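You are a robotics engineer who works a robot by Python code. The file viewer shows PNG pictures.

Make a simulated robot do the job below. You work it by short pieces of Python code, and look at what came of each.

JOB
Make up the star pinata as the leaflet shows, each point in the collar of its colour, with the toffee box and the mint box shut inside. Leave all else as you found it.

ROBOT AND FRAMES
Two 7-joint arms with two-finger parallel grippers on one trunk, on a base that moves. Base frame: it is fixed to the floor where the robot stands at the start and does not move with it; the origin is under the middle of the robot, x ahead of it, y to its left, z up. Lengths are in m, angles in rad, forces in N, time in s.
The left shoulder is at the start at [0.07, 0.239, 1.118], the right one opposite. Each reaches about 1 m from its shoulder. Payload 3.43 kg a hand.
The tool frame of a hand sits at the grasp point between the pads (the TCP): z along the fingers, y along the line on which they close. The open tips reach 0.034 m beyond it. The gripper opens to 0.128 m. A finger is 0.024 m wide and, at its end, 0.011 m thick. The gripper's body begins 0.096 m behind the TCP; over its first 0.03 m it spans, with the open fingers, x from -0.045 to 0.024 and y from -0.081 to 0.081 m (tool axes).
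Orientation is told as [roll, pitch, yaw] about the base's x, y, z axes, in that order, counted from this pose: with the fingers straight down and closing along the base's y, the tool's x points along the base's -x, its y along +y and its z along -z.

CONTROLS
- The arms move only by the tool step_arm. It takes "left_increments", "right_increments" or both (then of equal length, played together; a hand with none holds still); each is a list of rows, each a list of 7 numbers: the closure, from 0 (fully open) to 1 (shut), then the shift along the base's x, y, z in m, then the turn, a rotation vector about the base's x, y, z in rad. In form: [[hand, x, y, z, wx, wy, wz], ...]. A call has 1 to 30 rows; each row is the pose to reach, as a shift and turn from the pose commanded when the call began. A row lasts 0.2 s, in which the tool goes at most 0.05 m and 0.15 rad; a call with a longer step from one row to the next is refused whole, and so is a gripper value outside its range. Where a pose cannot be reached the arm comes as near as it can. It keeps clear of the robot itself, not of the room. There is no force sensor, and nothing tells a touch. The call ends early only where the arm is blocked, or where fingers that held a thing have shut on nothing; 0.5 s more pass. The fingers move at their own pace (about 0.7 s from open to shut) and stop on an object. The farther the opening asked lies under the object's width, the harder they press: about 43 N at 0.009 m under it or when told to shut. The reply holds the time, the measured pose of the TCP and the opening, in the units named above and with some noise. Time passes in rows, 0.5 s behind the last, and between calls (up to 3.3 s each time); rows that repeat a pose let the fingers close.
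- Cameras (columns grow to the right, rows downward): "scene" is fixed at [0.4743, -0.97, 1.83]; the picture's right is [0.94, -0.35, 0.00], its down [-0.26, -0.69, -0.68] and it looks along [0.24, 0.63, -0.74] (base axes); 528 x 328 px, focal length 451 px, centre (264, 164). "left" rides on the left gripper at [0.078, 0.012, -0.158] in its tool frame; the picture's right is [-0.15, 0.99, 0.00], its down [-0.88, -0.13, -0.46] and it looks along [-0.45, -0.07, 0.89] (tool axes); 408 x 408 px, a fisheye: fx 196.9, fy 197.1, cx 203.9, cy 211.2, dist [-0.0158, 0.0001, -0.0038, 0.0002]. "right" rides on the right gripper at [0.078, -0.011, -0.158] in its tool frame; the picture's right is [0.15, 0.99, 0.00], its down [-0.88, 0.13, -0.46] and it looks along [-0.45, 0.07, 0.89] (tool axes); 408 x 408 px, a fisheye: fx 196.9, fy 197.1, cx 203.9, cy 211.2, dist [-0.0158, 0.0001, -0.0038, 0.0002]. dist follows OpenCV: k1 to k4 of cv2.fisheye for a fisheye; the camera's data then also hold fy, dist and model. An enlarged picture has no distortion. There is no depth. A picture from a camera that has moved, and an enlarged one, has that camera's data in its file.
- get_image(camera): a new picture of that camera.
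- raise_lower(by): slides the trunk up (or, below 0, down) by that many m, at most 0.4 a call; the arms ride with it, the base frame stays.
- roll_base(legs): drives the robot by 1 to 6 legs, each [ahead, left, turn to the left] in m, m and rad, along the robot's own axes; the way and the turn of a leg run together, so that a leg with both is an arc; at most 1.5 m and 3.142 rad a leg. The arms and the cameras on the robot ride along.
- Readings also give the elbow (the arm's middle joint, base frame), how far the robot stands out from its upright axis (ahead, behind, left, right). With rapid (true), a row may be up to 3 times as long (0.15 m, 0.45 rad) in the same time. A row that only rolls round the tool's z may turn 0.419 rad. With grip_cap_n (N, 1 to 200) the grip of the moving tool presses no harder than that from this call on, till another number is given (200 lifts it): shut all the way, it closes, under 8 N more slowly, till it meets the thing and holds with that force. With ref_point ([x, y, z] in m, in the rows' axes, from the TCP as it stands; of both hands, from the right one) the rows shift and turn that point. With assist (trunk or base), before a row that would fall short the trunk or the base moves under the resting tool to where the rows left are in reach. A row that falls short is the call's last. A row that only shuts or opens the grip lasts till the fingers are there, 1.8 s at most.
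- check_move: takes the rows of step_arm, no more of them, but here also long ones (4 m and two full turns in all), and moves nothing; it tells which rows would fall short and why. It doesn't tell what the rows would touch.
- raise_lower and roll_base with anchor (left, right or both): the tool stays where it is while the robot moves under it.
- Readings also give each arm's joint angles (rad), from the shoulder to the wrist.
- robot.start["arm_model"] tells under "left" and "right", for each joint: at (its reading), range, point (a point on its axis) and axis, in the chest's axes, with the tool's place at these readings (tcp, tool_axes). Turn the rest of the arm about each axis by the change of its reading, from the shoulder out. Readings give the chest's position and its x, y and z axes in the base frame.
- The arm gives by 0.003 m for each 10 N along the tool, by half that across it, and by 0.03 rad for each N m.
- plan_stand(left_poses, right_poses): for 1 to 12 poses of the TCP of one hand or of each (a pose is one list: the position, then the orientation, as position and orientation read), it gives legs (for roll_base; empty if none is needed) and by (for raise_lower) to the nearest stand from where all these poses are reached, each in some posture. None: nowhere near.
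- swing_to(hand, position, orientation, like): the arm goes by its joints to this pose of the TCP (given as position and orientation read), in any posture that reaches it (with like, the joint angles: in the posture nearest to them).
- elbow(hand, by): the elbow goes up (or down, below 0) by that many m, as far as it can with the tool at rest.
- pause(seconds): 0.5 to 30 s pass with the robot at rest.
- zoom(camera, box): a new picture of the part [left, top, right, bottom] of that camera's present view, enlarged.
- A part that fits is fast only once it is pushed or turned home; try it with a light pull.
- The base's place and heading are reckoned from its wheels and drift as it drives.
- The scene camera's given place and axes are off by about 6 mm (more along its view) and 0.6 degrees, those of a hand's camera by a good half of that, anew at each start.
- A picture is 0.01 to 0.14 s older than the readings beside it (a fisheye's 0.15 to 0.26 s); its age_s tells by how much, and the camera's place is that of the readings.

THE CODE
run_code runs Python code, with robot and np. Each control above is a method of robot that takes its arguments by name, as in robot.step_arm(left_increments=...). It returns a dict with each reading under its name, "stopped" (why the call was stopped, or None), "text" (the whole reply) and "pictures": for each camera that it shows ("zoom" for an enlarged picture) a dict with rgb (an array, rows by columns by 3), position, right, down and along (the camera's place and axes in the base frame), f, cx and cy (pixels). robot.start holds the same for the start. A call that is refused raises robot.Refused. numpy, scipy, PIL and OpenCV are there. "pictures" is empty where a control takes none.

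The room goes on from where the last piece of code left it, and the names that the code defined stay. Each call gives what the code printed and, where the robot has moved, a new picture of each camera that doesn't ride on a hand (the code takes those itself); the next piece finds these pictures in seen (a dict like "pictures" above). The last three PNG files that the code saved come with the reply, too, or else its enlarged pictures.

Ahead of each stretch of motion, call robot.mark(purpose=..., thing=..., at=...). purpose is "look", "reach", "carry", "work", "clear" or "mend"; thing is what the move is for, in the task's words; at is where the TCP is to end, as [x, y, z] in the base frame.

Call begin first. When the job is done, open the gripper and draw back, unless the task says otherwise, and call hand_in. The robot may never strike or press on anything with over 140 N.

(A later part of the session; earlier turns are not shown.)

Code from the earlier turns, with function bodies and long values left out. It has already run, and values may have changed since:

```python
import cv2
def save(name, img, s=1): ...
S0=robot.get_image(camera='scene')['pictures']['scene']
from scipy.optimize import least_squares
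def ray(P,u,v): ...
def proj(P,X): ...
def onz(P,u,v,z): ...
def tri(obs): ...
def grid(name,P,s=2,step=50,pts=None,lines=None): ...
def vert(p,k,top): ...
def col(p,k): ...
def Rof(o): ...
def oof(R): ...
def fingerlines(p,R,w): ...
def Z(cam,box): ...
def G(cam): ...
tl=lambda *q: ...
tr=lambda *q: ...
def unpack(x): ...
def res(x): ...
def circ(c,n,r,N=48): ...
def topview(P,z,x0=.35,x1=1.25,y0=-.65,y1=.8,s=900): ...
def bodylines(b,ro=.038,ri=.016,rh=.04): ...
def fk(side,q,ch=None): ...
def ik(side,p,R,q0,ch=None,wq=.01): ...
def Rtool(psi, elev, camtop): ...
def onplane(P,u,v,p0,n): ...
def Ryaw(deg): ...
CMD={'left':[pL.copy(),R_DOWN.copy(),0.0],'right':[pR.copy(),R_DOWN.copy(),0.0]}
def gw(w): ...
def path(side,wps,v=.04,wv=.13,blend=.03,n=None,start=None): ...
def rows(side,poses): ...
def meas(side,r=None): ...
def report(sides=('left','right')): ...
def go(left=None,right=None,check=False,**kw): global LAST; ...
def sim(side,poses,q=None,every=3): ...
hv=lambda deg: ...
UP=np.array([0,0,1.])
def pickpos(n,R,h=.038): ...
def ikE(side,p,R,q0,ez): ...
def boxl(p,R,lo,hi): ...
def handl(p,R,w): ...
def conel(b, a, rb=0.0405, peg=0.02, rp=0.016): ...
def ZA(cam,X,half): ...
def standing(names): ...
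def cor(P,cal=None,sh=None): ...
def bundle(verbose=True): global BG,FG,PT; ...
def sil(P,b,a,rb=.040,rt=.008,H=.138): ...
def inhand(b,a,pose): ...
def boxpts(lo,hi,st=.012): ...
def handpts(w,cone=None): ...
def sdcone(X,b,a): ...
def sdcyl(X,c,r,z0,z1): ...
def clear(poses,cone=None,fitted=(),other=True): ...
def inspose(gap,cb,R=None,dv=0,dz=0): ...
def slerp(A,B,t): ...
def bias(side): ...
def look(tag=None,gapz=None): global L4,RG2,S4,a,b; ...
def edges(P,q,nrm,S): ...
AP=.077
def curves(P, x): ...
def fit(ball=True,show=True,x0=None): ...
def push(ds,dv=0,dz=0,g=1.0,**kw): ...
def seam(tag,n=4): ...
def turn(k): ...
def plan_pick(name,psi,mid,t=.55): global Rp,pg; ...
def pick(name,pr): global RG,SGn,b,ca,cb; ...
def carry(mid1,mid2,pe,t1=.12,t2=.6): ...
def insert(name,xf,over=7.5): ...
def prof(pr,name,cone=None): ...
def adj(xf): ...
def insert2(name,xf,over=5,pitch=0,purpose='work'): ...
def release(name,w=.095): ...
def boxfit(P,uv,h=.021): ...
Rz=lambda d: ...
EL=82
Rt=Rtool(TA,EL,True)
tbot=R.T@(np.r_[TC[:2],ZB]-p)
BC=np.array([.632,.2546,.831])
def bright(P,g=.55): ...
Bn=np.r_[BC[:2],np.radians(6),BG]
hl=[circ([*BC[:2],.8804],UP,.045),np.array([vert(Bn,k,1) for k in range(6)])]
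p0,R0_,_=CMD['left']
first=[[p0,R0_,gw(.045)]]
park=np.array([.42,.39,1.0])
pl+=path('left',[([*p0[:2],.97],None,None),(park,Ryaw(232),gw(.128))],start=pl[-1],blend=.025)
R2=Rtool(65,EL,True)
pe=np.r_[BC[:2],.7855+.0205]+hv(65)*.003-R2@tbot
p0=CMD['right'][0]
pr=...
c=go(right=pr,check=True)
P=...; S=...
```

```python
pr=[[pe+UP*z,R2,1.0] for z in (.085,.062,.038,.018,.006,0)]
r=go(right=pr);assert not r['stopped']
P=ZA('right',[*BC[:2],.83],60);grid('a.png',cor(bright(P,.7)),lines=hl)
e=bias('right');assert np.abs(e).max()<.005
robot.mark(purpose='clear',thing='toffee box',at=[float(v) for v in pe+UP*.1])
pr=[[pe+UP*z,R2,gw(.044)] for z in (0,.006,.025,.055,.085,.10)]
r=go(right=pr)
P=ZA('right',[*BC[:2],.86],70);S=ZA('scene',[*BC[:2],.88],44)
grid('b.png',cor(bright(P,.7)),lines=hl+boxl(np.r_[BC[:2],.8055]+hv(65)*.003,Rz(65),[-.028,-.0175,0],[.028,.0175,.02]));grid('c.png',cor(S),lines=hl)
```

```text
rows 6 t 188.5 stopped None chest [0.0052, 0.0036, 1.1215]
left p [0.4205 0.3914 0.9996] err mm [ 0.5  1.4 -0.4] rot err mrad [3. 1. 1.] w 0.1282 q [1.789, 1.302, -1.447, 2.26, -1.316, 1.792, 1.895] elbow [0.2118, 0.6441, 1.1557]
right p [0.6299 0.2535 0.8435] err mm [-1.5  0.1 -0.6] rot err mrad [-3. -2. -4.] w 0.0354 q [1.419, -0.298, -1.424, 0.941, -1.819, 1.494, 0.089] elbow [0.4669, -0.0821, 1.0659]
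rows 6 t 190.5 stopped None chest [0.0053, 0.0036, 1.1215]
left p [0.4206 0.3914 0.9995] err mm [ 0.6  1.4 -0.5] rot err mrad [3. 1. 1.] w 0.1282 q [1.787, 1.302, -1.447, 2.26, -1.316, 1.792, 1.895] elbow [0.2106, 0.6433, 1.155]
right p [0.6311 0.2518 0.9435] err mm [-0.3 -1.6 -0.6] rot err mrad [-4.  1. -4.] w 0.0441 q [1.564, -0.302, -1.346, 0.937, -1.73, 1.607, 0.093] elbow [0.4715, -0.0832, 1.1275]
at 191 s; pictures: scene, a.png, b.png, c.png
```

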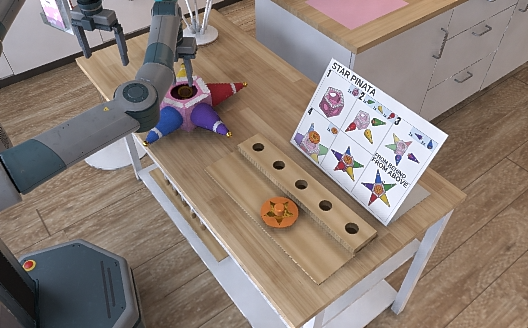

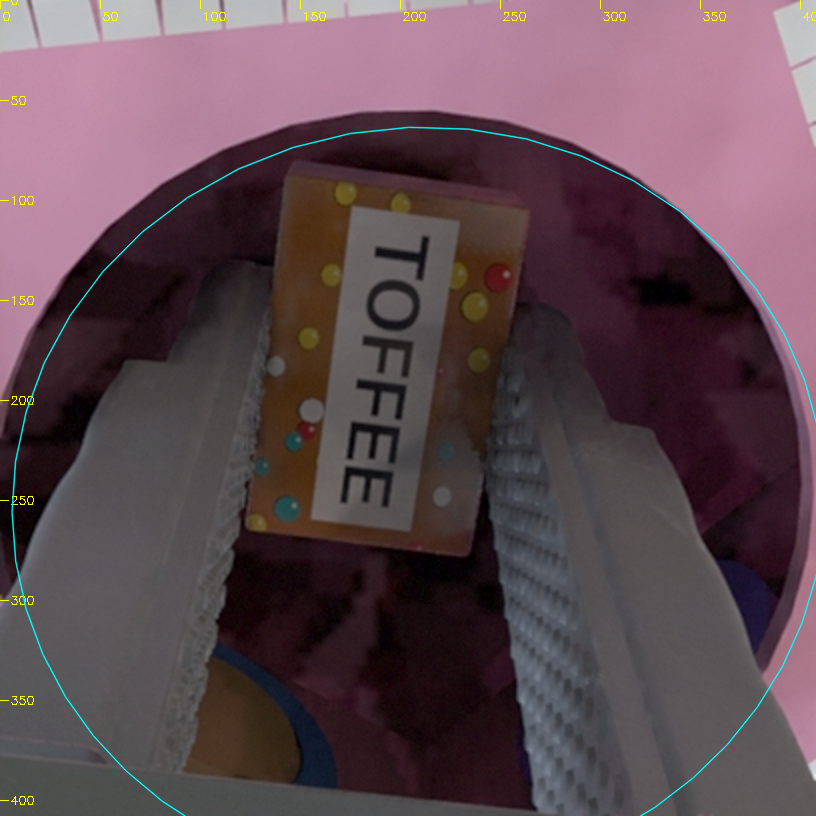

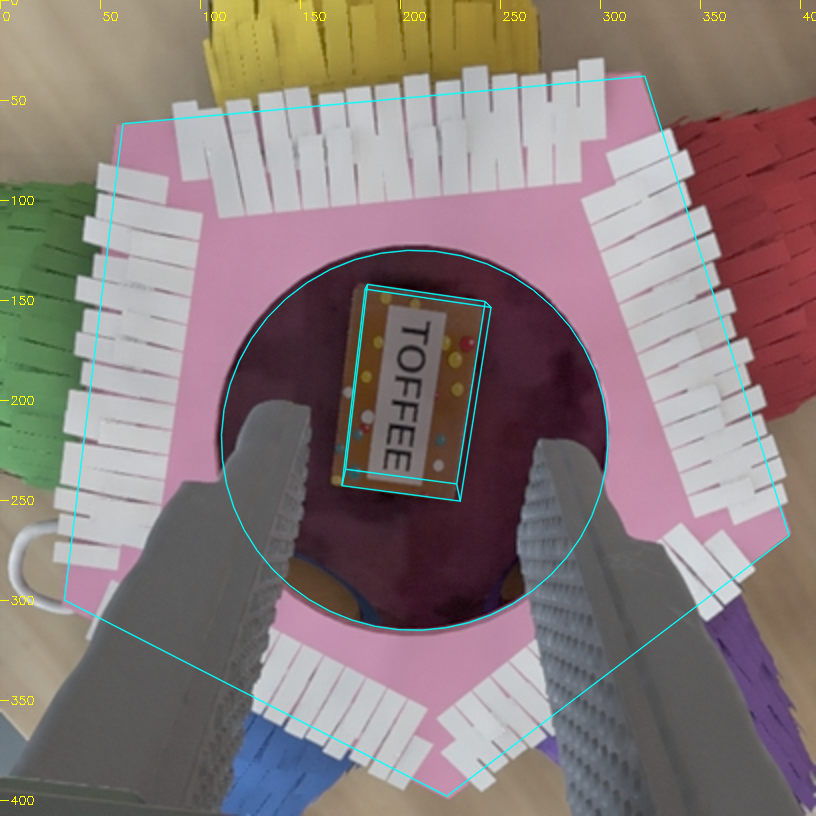

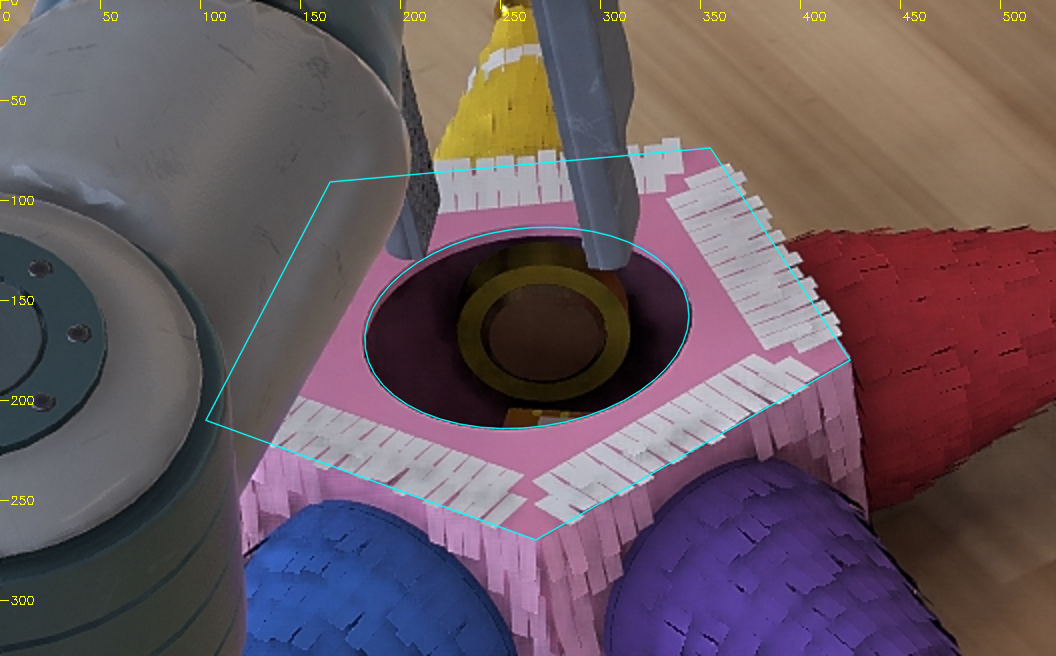

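```python
ang=[np.degrees(np.arctan2(*(PT[k]-PT['knob'])[1::-1]))%72 for k in ('s1','s2','s3','s5')];print(ang)
Rl=Rtool(65-(42-np.mean(ang)),EL,True);LC=np.array([.770,-.2656,.8023])
pk=np.r_[LC[:2],.8155]-Rl@[0,0,.026]
p0=CMD['right'][0]
pr=path('right',[([.66,.15,.955],None,gw(.056)),(pk+UP*.075,Rl,None),(pk,None,None)]);pr+=[pr[-1],[pr[-1][0],pr[-1][1],1.0]]
clear(pr[:-1],fitted=[222,294],other=False)
c=go(right=pr,check=True);assert 'every row' in c['text']
robot.mark(purpose='reach',thing='lid',at=[float(v) for v in pk])
r=go(right=pr,grip_cap_n=35)
lb,la=inhand(LC,UP,meas('right'));print(lb,la)
def lidl(c,a): return [circ(c,a,.0535),circ(c+a*.02,a,.015)]
P=ZA('right',LC,70);S=ZA('scene',LC,44);grid('a.png',cor(P),lines=lidl(LC,UP));grid('b.png',cor(S),lines=lidl(LC,UP))
```

```text
[np.float64(32.927247233179045), np.float64(33.52307423371769), np.float64(33.224267684774674), np.float64(32.35469820998975)]
{'table': (0.024, 17), 'lid': (-0.02, 18), 'body': (0.029, 0), 'boxes': (0.056, 18), 'leaflet': (0.179, 17), 'fit222': (0.053, 1), 'fit294': (0.041, 1)}
20 every row is in reach
rows 20 t 195.8 stopped None chest [0.0039, 0.0008, 1.1224]
left p [0.4206 0.391  0.9996] err mm [ 0.6  1.  -0.4] rot err mrad [3. 1. 1.] w 0.1282 q [1.78, 1.307, -1.442, 2.26, -1.318, 1.792, 1.89] elbow [0.2097, 0.6425, 1.1544]
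right p [ 0.7684 -0.2682  0.843 ] err mm [0.4 0.4 1.8] rot err mrad [-2.  1.  1.] w 0.0281 q [1.382, 0.571, -1.307, 1.148, -1.726, 1.524, -0.431] elbow [0.4453, -0.4435, 1.0567]
[-0.0025 -0.0001  0.0407] [ 0.1366  0.     -0.9906]
at 196 s; pictures: scene, a.png, b.png
```

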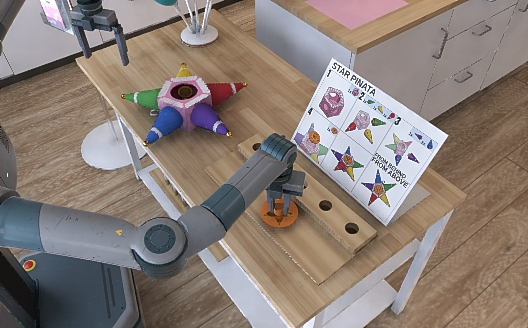

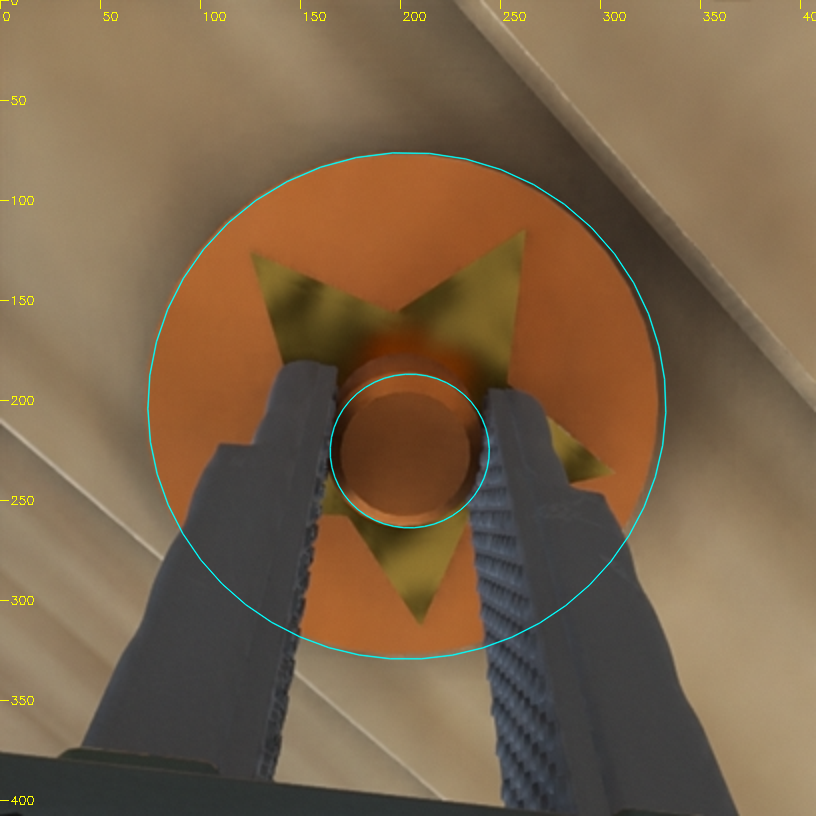

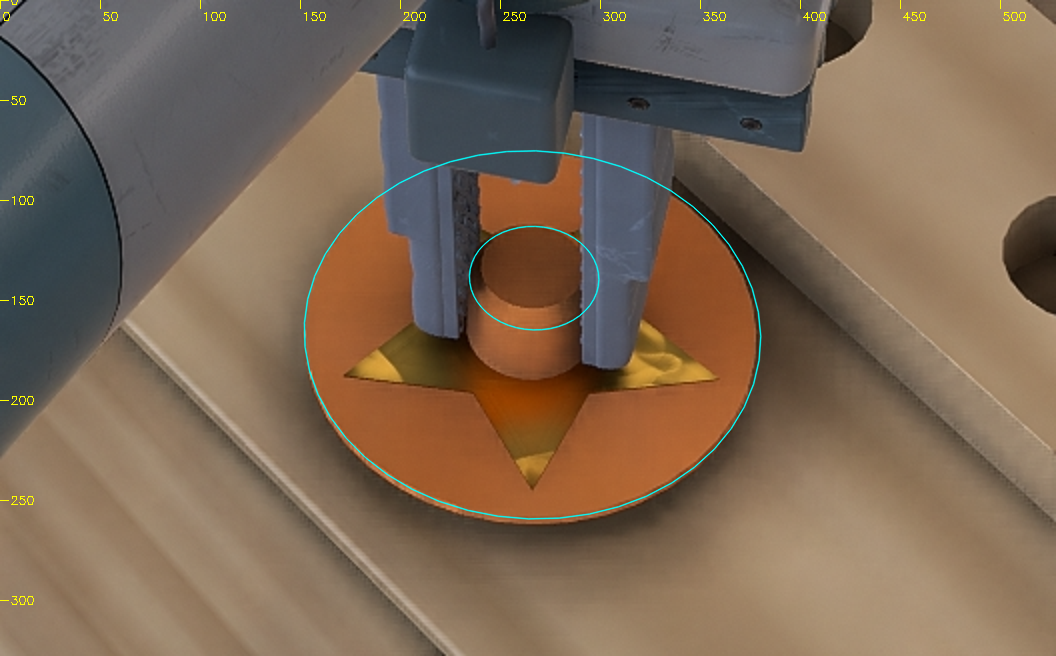

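```python
SH_=ZA('scene',[*BC[:2],.88],44);LH_=ZA('left',[*BC[:2],.88],45)
HC=np.r_[BC[:2],.8804]
def fitcirc(P,c,r,vis=None,S=(8,5,3)):
    Q=cor(P);c=np.array(c,float);c0=c.copy()
    for s_ in S:
        X=circ(c,UP,r,72);q=proj(Q,X);t=np.gradient(q,axis=0);n=np.stack([t[:,1],-t[:,0]],1);n/=np.linalg.norm(n,axis=1)[:,None]
        E,mg=edges(P,q,n,s_);ok=mg>.04
        if vis is not None: ok&=vis((X-c)/r)
        s=least_squares(lambda x:((proj(Q,circ(c+[x[0],x[1],0],UP,r,72))-E)*n).sum(1)[ok],[0,0],loss='cauchy',f_scale=.7,x_scale=.001);c=c+[*s.x,0]
    return c
print('hole scene',fitcirc(SH_,HC,.045,vis=lambda e:e[:,1]<-.1),'left',fitcirc(LH_,HC,.045,vis=lambda e:e@hv(135)>.1))
pe=HC+UP*.0235-R2@lb
p0=CMD['right'][0]
pr=path('right',[(p0+UP*.07,None,None),([.72,-.10,.975],None,None),(pe+UP*.03,R2,None),(pe,None,None)],blend=.025)
c=go(right=pr,check=True);assert 'every row' in c['text']
robot.mark(purpose='carry',thing='lid',at=[float(v) for v in pe])
r=go(right=pr)
```

```text
hole scene [0.6323 0.2539 0.8804] left [0.6329 0.2538 0.8804]
19 every row is in reach
rows 19 t 200.2 stopped None chest [0.0049, 0.0034, 1.1208]
left p [0.4204 0.3914 0.9996] err mm [ 0.4  1.4 -0.4] rot err mrad [3. 1. 1.] w 0.1282 q [1.78, 1.302, -1.442, 2.262, -1.318, 1.792, 1.895] elbow [0.2094, 0.643, 1.158]
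right p [0.631  0.2523 0.9449] err mm [0.2 0.6 0.3] rot err mrad [ 4. -1. -5.] w 0.0281 q [1.566, -0.297, -1.349, 0.944, -1.721, 1.602, 0.098] elbow [0.4693, -0.081, 1.1271]
at 200 s; pictures: scene, 319_zoom.png, 321_zoom.png
```

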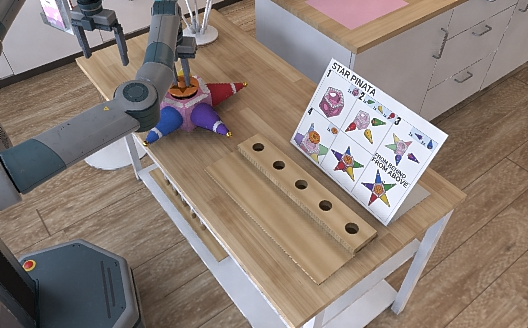

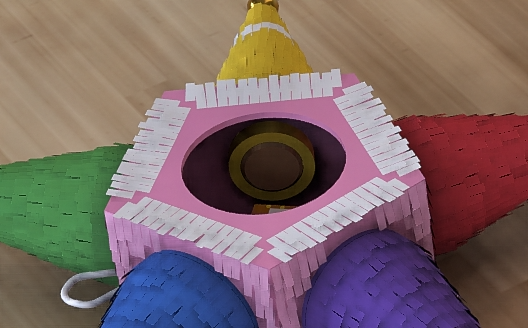

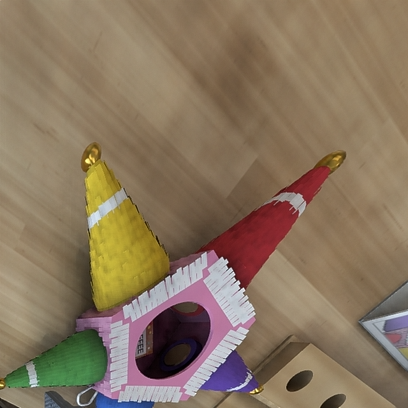

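```python
p,R=meas('right');lc=p+R@lb;print(lc-HC,R@la)
P=ZA('right',HC,90);S=ZA('scene',HC,44);Lq=ZA('left',HC,45)
for Q,nm in ((P,'a'),(S,'b'),(Lq,'c')):
    c=fitcirc(Q,lc,.053);print(Q['cam'],((c-HC)*1000).round(1));grid(nm+'.png',cor(Q),s=3 if Q is P else 2,lines=[circ(c,UP,.053),hl[1]])
print(proj(cor(P),hl[1]))
```

```text
[0.0003 0.0008 0.0238] [-0.0021 -0.0068  1.    ]
right [-0.4  3.1 23.8]
scene [-0.4 -1.4 23.8]
left [ 0.6  1.6 23.8]
[[286.5172  85.1262]
 [ 99.784  102.3245]
 [ 78.2422 272.7279]
 [215.3879 343.2847]
 [338.4706 249.6415]
 [286.5172  85.1262]]
at 200 s; pictures: a.png, b.png, c.png
```

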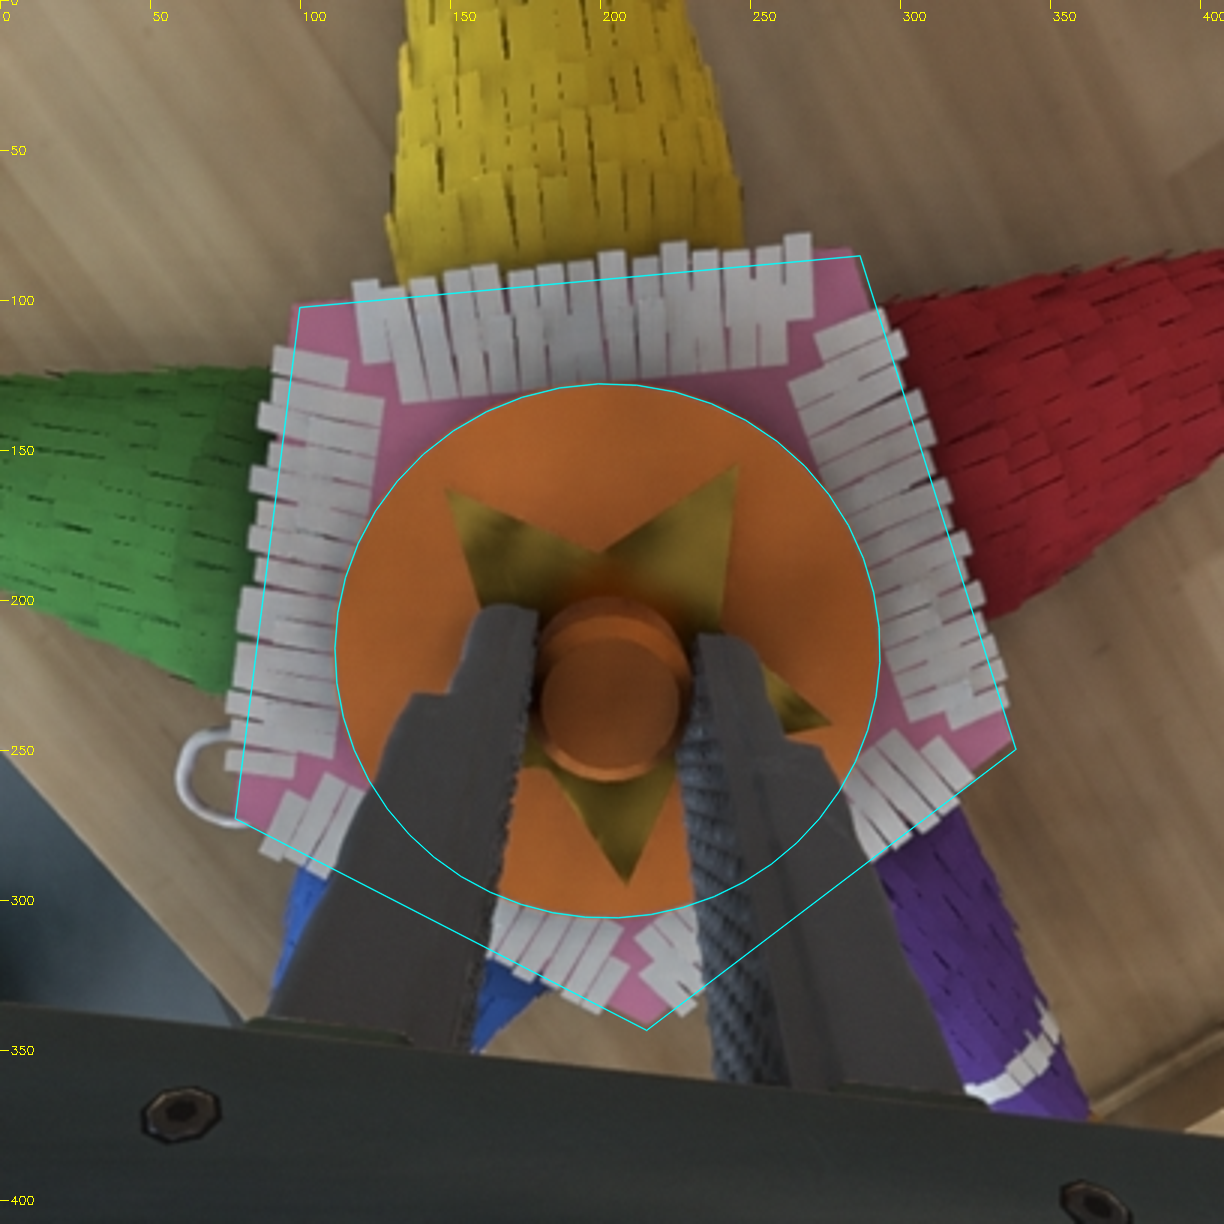

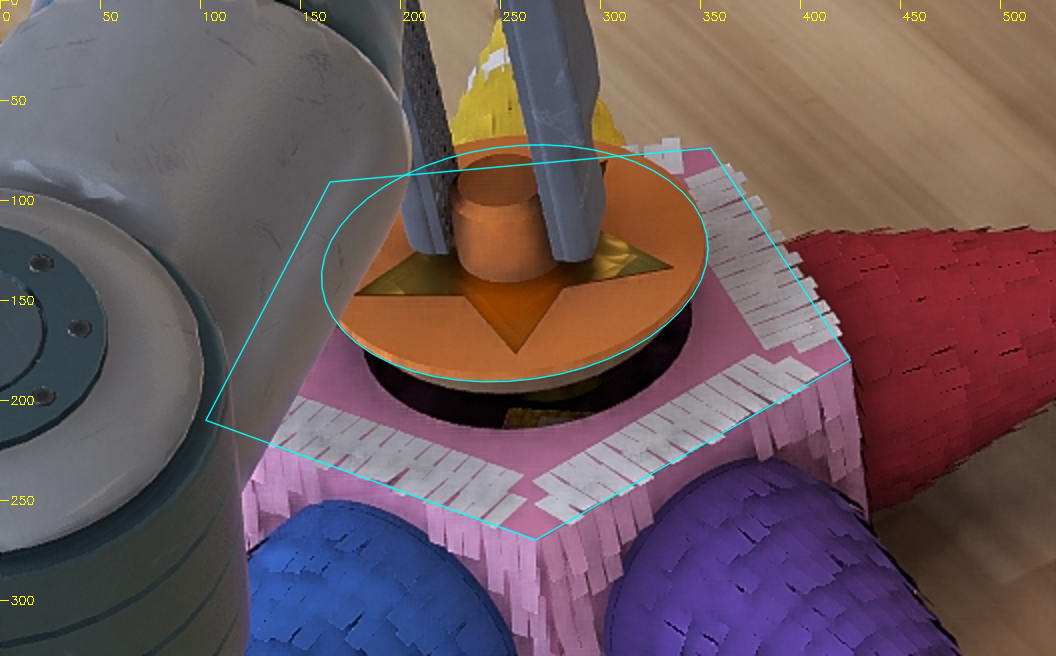

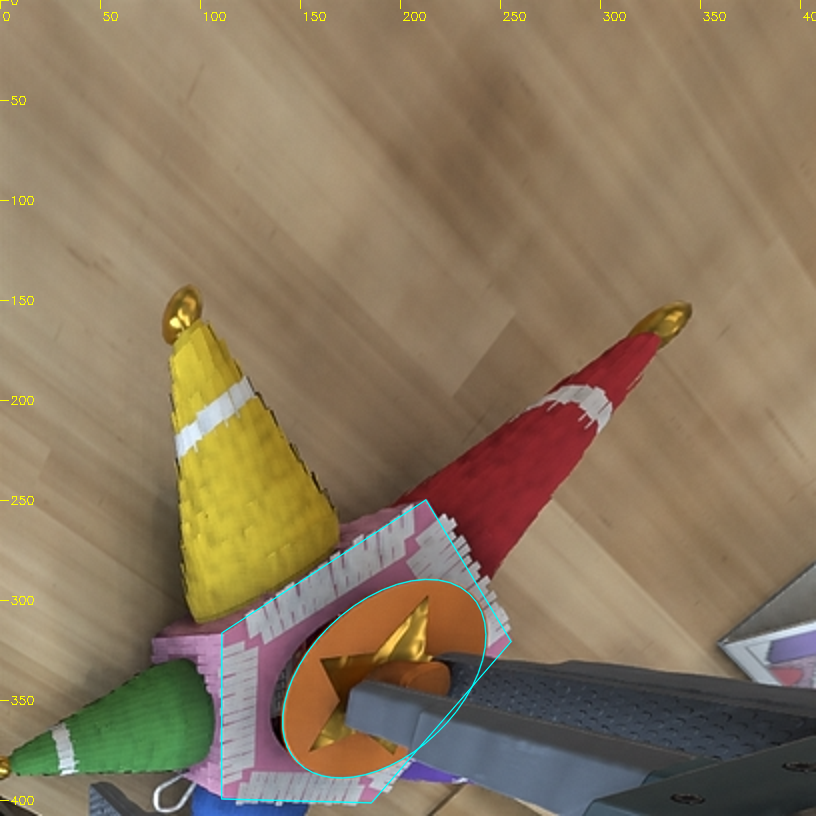

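```python
ob=[(S,186,177,147.5),(S,258,258,176.5),(S,330,336.5,134),(P,114,148.5,163),(P,42,246,154.5),(P,330,277.5,241.5),(P,258,208.7,294.5)]
vo=[(P,42,283.5,82.5),(P,114,97.5,101.5),(P,258,213.5,341.5),(P,330,336,247.5),(P,186,77,271.5)]
def f(x):
    o=[];Q=cor(P);Q['position']=Q['position']+x[3:6]
    for A,az,u,v in ob:o+=list(proj(Q if A is P else cor(A),HC+x[:3]+hv(az+x[7])*x[6])[0]-[u,v])
    for A,az,u,v in vo:o+=list(proj(Q,HC+[.0003,-.0007,0]+hv(az+x[8])*.0929)[0]-[u,v])
    return o
s=least_squares(f,[0,0,.024,0,0,0,.046,0,0]);print(s.x,s.fun.round(1));lrel=s.x[:3]-[.0003,-.0007,0];print(lrel)
```

```text
[ 0.0004  0.0013  0.0251  0.0011 -0.002   0.001   0.0458 -0.6329  0.2385] [ 0.7 -0.1  0.4 -0.   0.8 -0.1 -0.2 -0.5 -0.4  0.3 -0.7 -0.1 -0.7  0.7  0.3  0.6  0.2 -0.4  0.9 -0.2  0.7 -0.2  0.2 -0.2]
[0.0001 0.002  0.0251]
at 200 s; pictures: none, as the robot has not moved
```

```python
p0=CMD['right'][0]-[.0001,.0017,0];seat=p0-UP*.0213
robot.mark(purpose='work',thing='lid',at=[float(v) for v in seat])
r=go(right=[[seat+UP*z/1000,R2,1.0] for z in (18,14,9,4,0,-3,-6,-7)])
LS=[]
def lidseam(tag):
    S=Z('scene',[140,68,228,123]);Lq=ZA('left',HC,30);P=ZA('right',HC,90)
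    im=np.vstack([S['rgb'][:,60:468],Lq['rgb'],P['rgb']]).astype(np.uint8).copy();cv2.putText(im,tag,(5,20),0,.6,(255,255,255),2);LS.append((im,S,Lq,P));save('s.png',np.hstack([l[0] for l in LS[-3:]]),1.3)
    grid('a.png',cor(S),s=3,pts=[HC+[.0003,-.0007,.0035]+hv(az)*.0458 for az in (186,258,330)])
lidseam('press')
```

```text
rows 8 t 202.0 stopped None chest [0.0027, 0.0028, 1.1224]
left p [0.4201 0.3921 0.9988] err mm [ 0.1  2.1 -1.2] rot err mrad [4. 1. 1.] w 0.1282 q [1.78, 1.302, -1.442, 2.26, -1.319, 1.791, 1.895] elbow [0.2094, 0.643, 1.158]
right p [0.6306 0.2506 0.9238] err mm [-0.1  0.6  7.5] rot err mrad [ 3. -2. -3.] w 0.0281 q [1.536, -0.291, -1.372, 0.953, -1.737, 1.576, 0.098] elbow [0.4733, -0.0851, 1.1127]
at 202 s; pictures: scene, s.png, a.png
```

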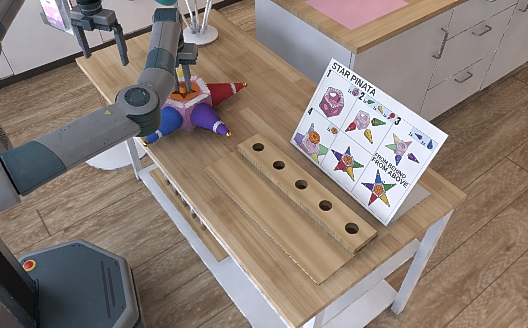

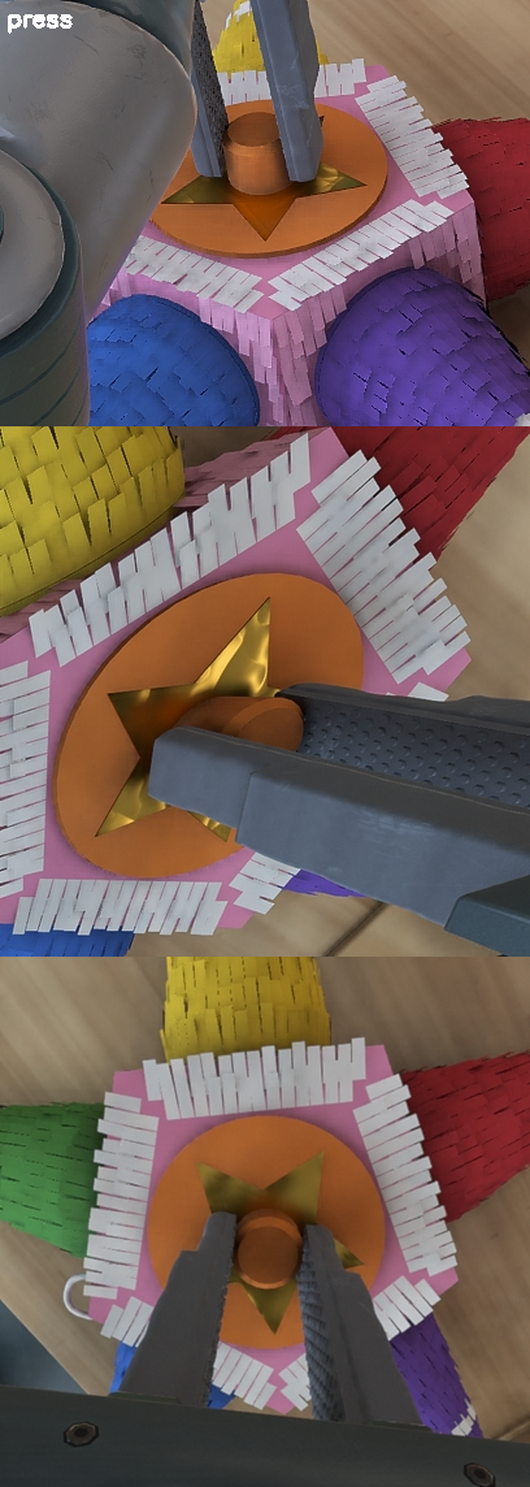

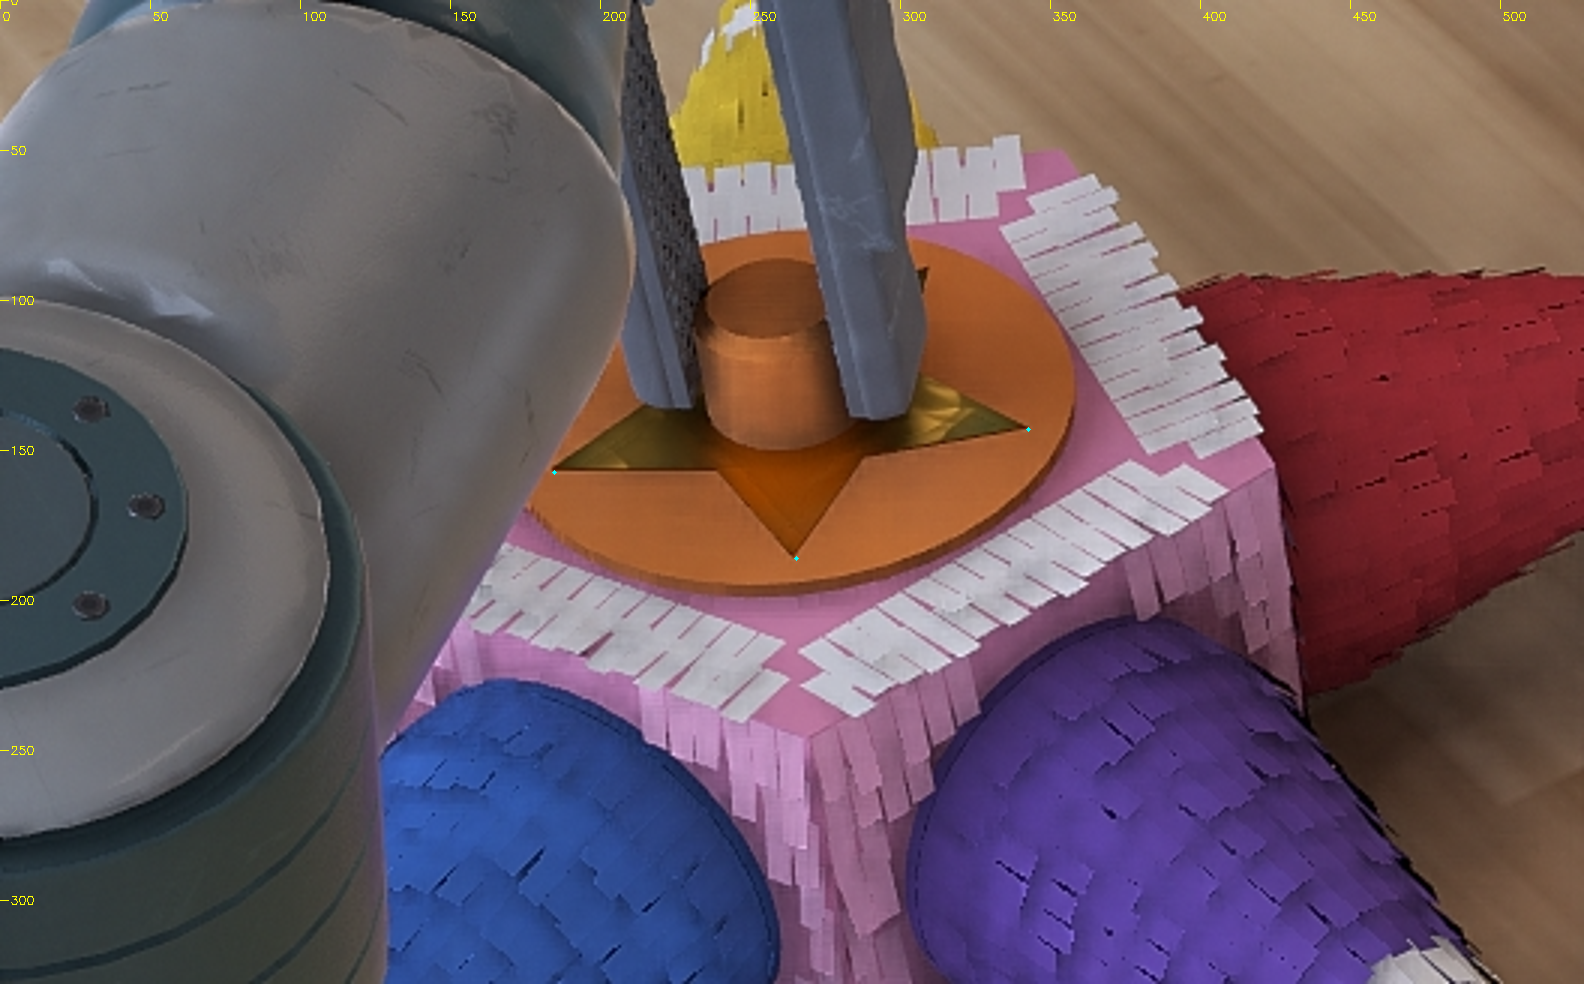

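```python
lidseam('press2')
r=go(right=[[seat+UP*z/1000,R2,1.0] for z in (-2,2,5.5)])
lidseam('pull')
def shift(A,B,box):
    l,t,r_,b_=box;a=cv2.cvtColor(A['rgb'].astype(np.uint8),cv2.COLOR_RGB2GRAY);b=cv2.cvtColor(B['rgb'].astype(np.uint8),cv2.COLOR_RGB2GRAY)
    m=cv2.matchTemplate(b[t-15:b_+15,l-15:r_+15],a[t:b_,l:r_],cv2.TM_CCOEFF_NORMED);y,x=np.unravel_index(m.argmax(),m.shape);return x-15,y-15,round(float(m.max()),2)
A,B=LS[-2][1],LS[-1][1]
print('lid',shift(A,B,(235,150,345,190)),'body front',shift(A,B,(215,210,320,250)),'body right',shift(A,B,(370,70,420,150)))
save('a.png',np.hstack([A['rgb'],B['rgb']]),1.5)
```

```text
rows 3 t 203.1 stopped None chest [0.0047, 0.0031, 1.1216]
left p [0.421  0.3913 0.9995] err mm [ 1.   1.3 -0.5] rot err mrad [3. 1. 1.] w 0.1282 q [1.782, 1.302, -1.442, 2.262, -1.316, 1.792, 1.897] elbow [0.2094, 0.643, 1.158]
right p [0.6304 0.2496 0.9262] err mm [-0.3 -0.4 -2.6] rot err mrad [-1.  1. -4.] w 0.0281 q [1.543, -0.288, -1.37, 0.96, -1.731, 1.583, 0.103] elbow [0.4732, -0.0868, 1.1146]
lid (np.int64(0), np.int64(-3), 0.96) body front (np.int64(-1), np.int64(-3), 0.97) body right (np.int64(0), np.int64(-2), 0.98)
at 203 s; pictures: scene, s.png, a.png
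```

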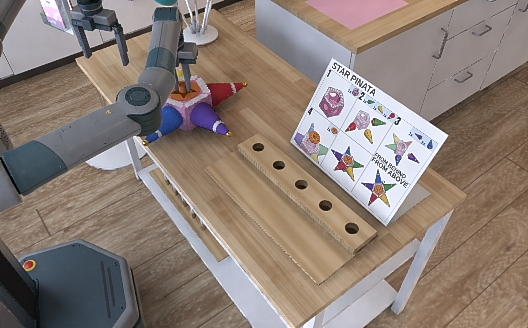

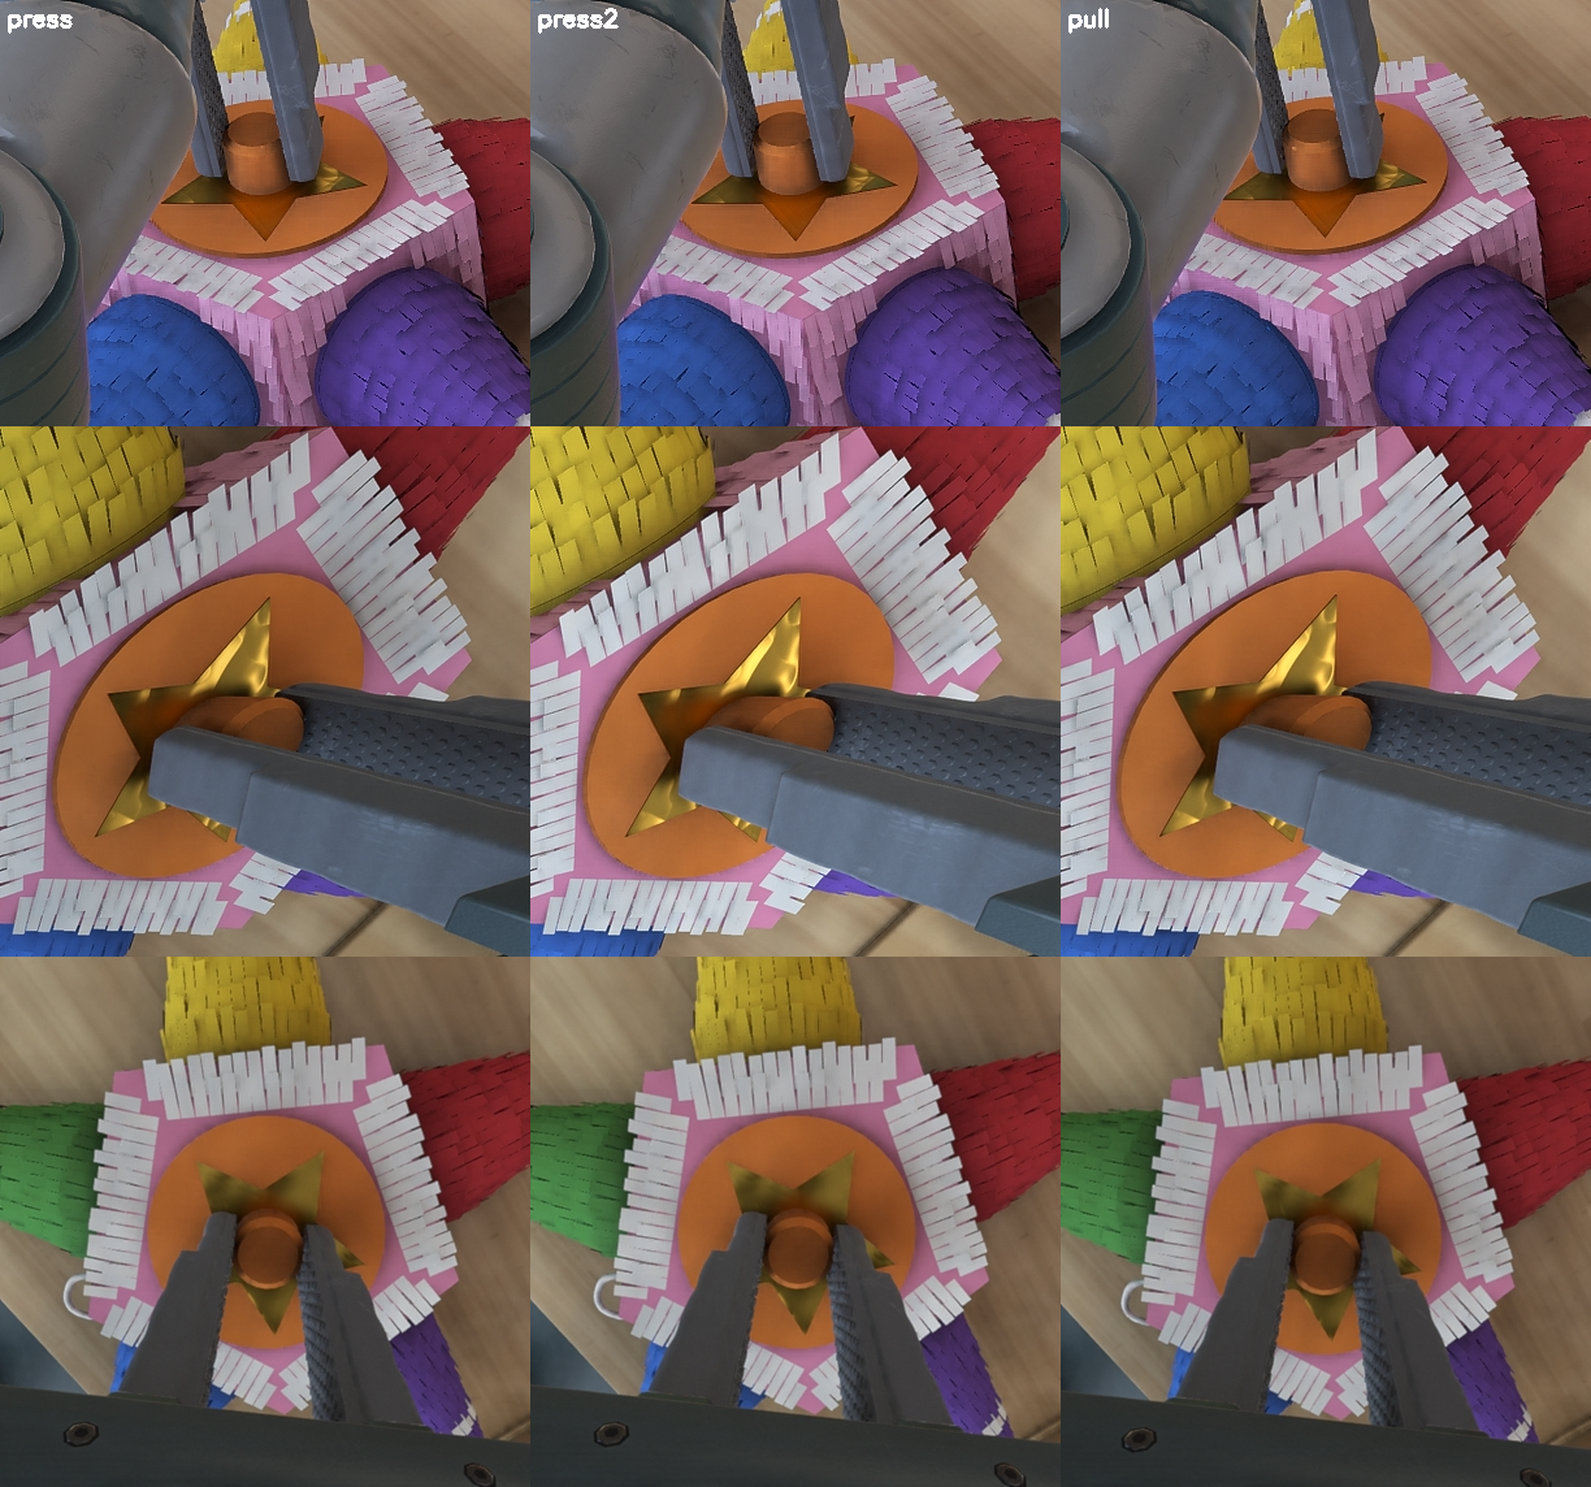

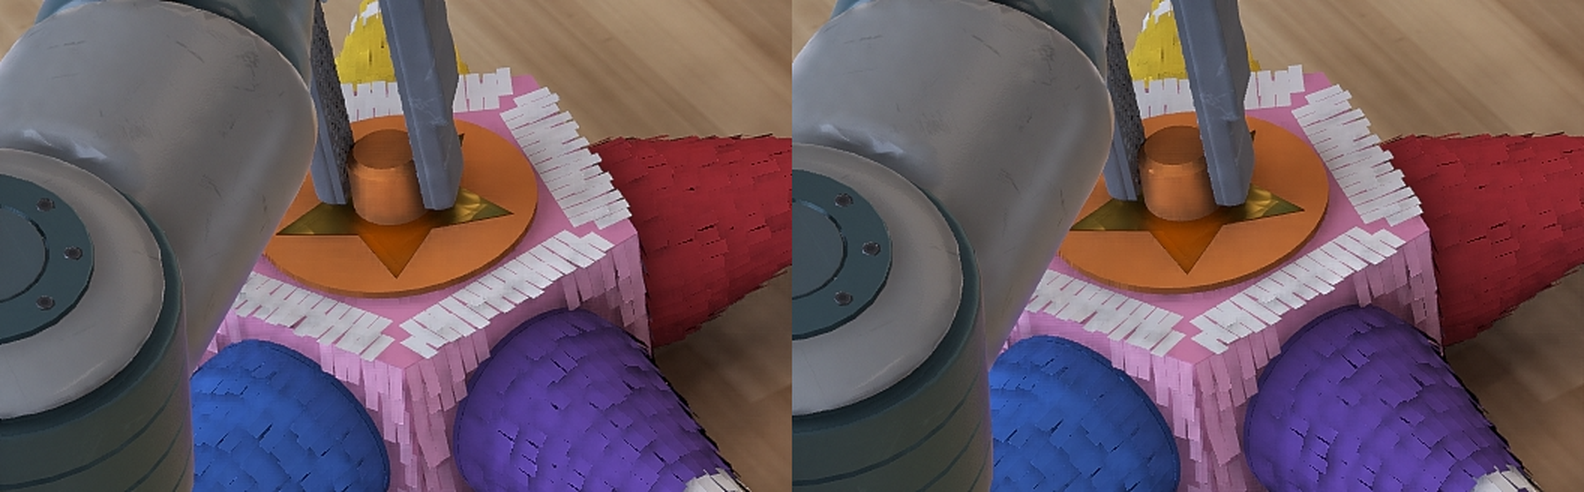

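```python
back=np.array([.50,-.12,1.02])
robot.mark(purpose='clear',thing='lid',at=[float(v) for v in back])
pr=[[seat+UP*.002,R2,1.0],[seat-UP*.0005,R2,1.0],[seat-UP*.0005,R2,gw(.06)]]
pr+=path('right',[(seat+UP*.07,None,gw(.08)),(back,Rtool(45,EL,True),0.0)],start=pr[-1])
c=go(right=pr,check=True);assert 'every row' in c['text']
r=go(right=pr)
SF=G('scene');SZ=ZA('scene',BC,80);LZ=ZA('left',HC,48)
Ls=sum([sil(SZ,np.r_[.6323,.2539,.831]+hv(z)*AP,hv(z))[1:2] for z in (6,78,150,222,294)],[])
grid('a.png',cor(SZ),s=3,lines=Ls);grid('b.png',LZ,s=3);save('c.png',np.vstack([S0['rgb'],SF['rgb']]),2)
```

```text
17 every row is in reach
rows 17 t 207.4 stopped None chest [0.0028, 0.0027, 1.1207]
left p [0.4209 0.3912 0.9993] err mm [ 0.9  1.2 -0.7] rot err mrad [3. 1. 1.] w 0.1282 q [1.778, 1.307, -1.442, 2.258, -1.319, 1.791, 1.888] elbow [0.2091, 0.6429, 1.1587]
right p [ 0.4998 -0.1204  1.02  ] err mm [-0.2 -0.4  0. ] rot err mrad [-3.  0.  2.] w 0.1261 q [1.628, 0.623, -1.234, 2.131, -1.428, 1.756, 0.742] elbow [0.4376, -0.4626, 1.1549]
at 207 s; pictures: scene, a.png, b.png, c.png
```

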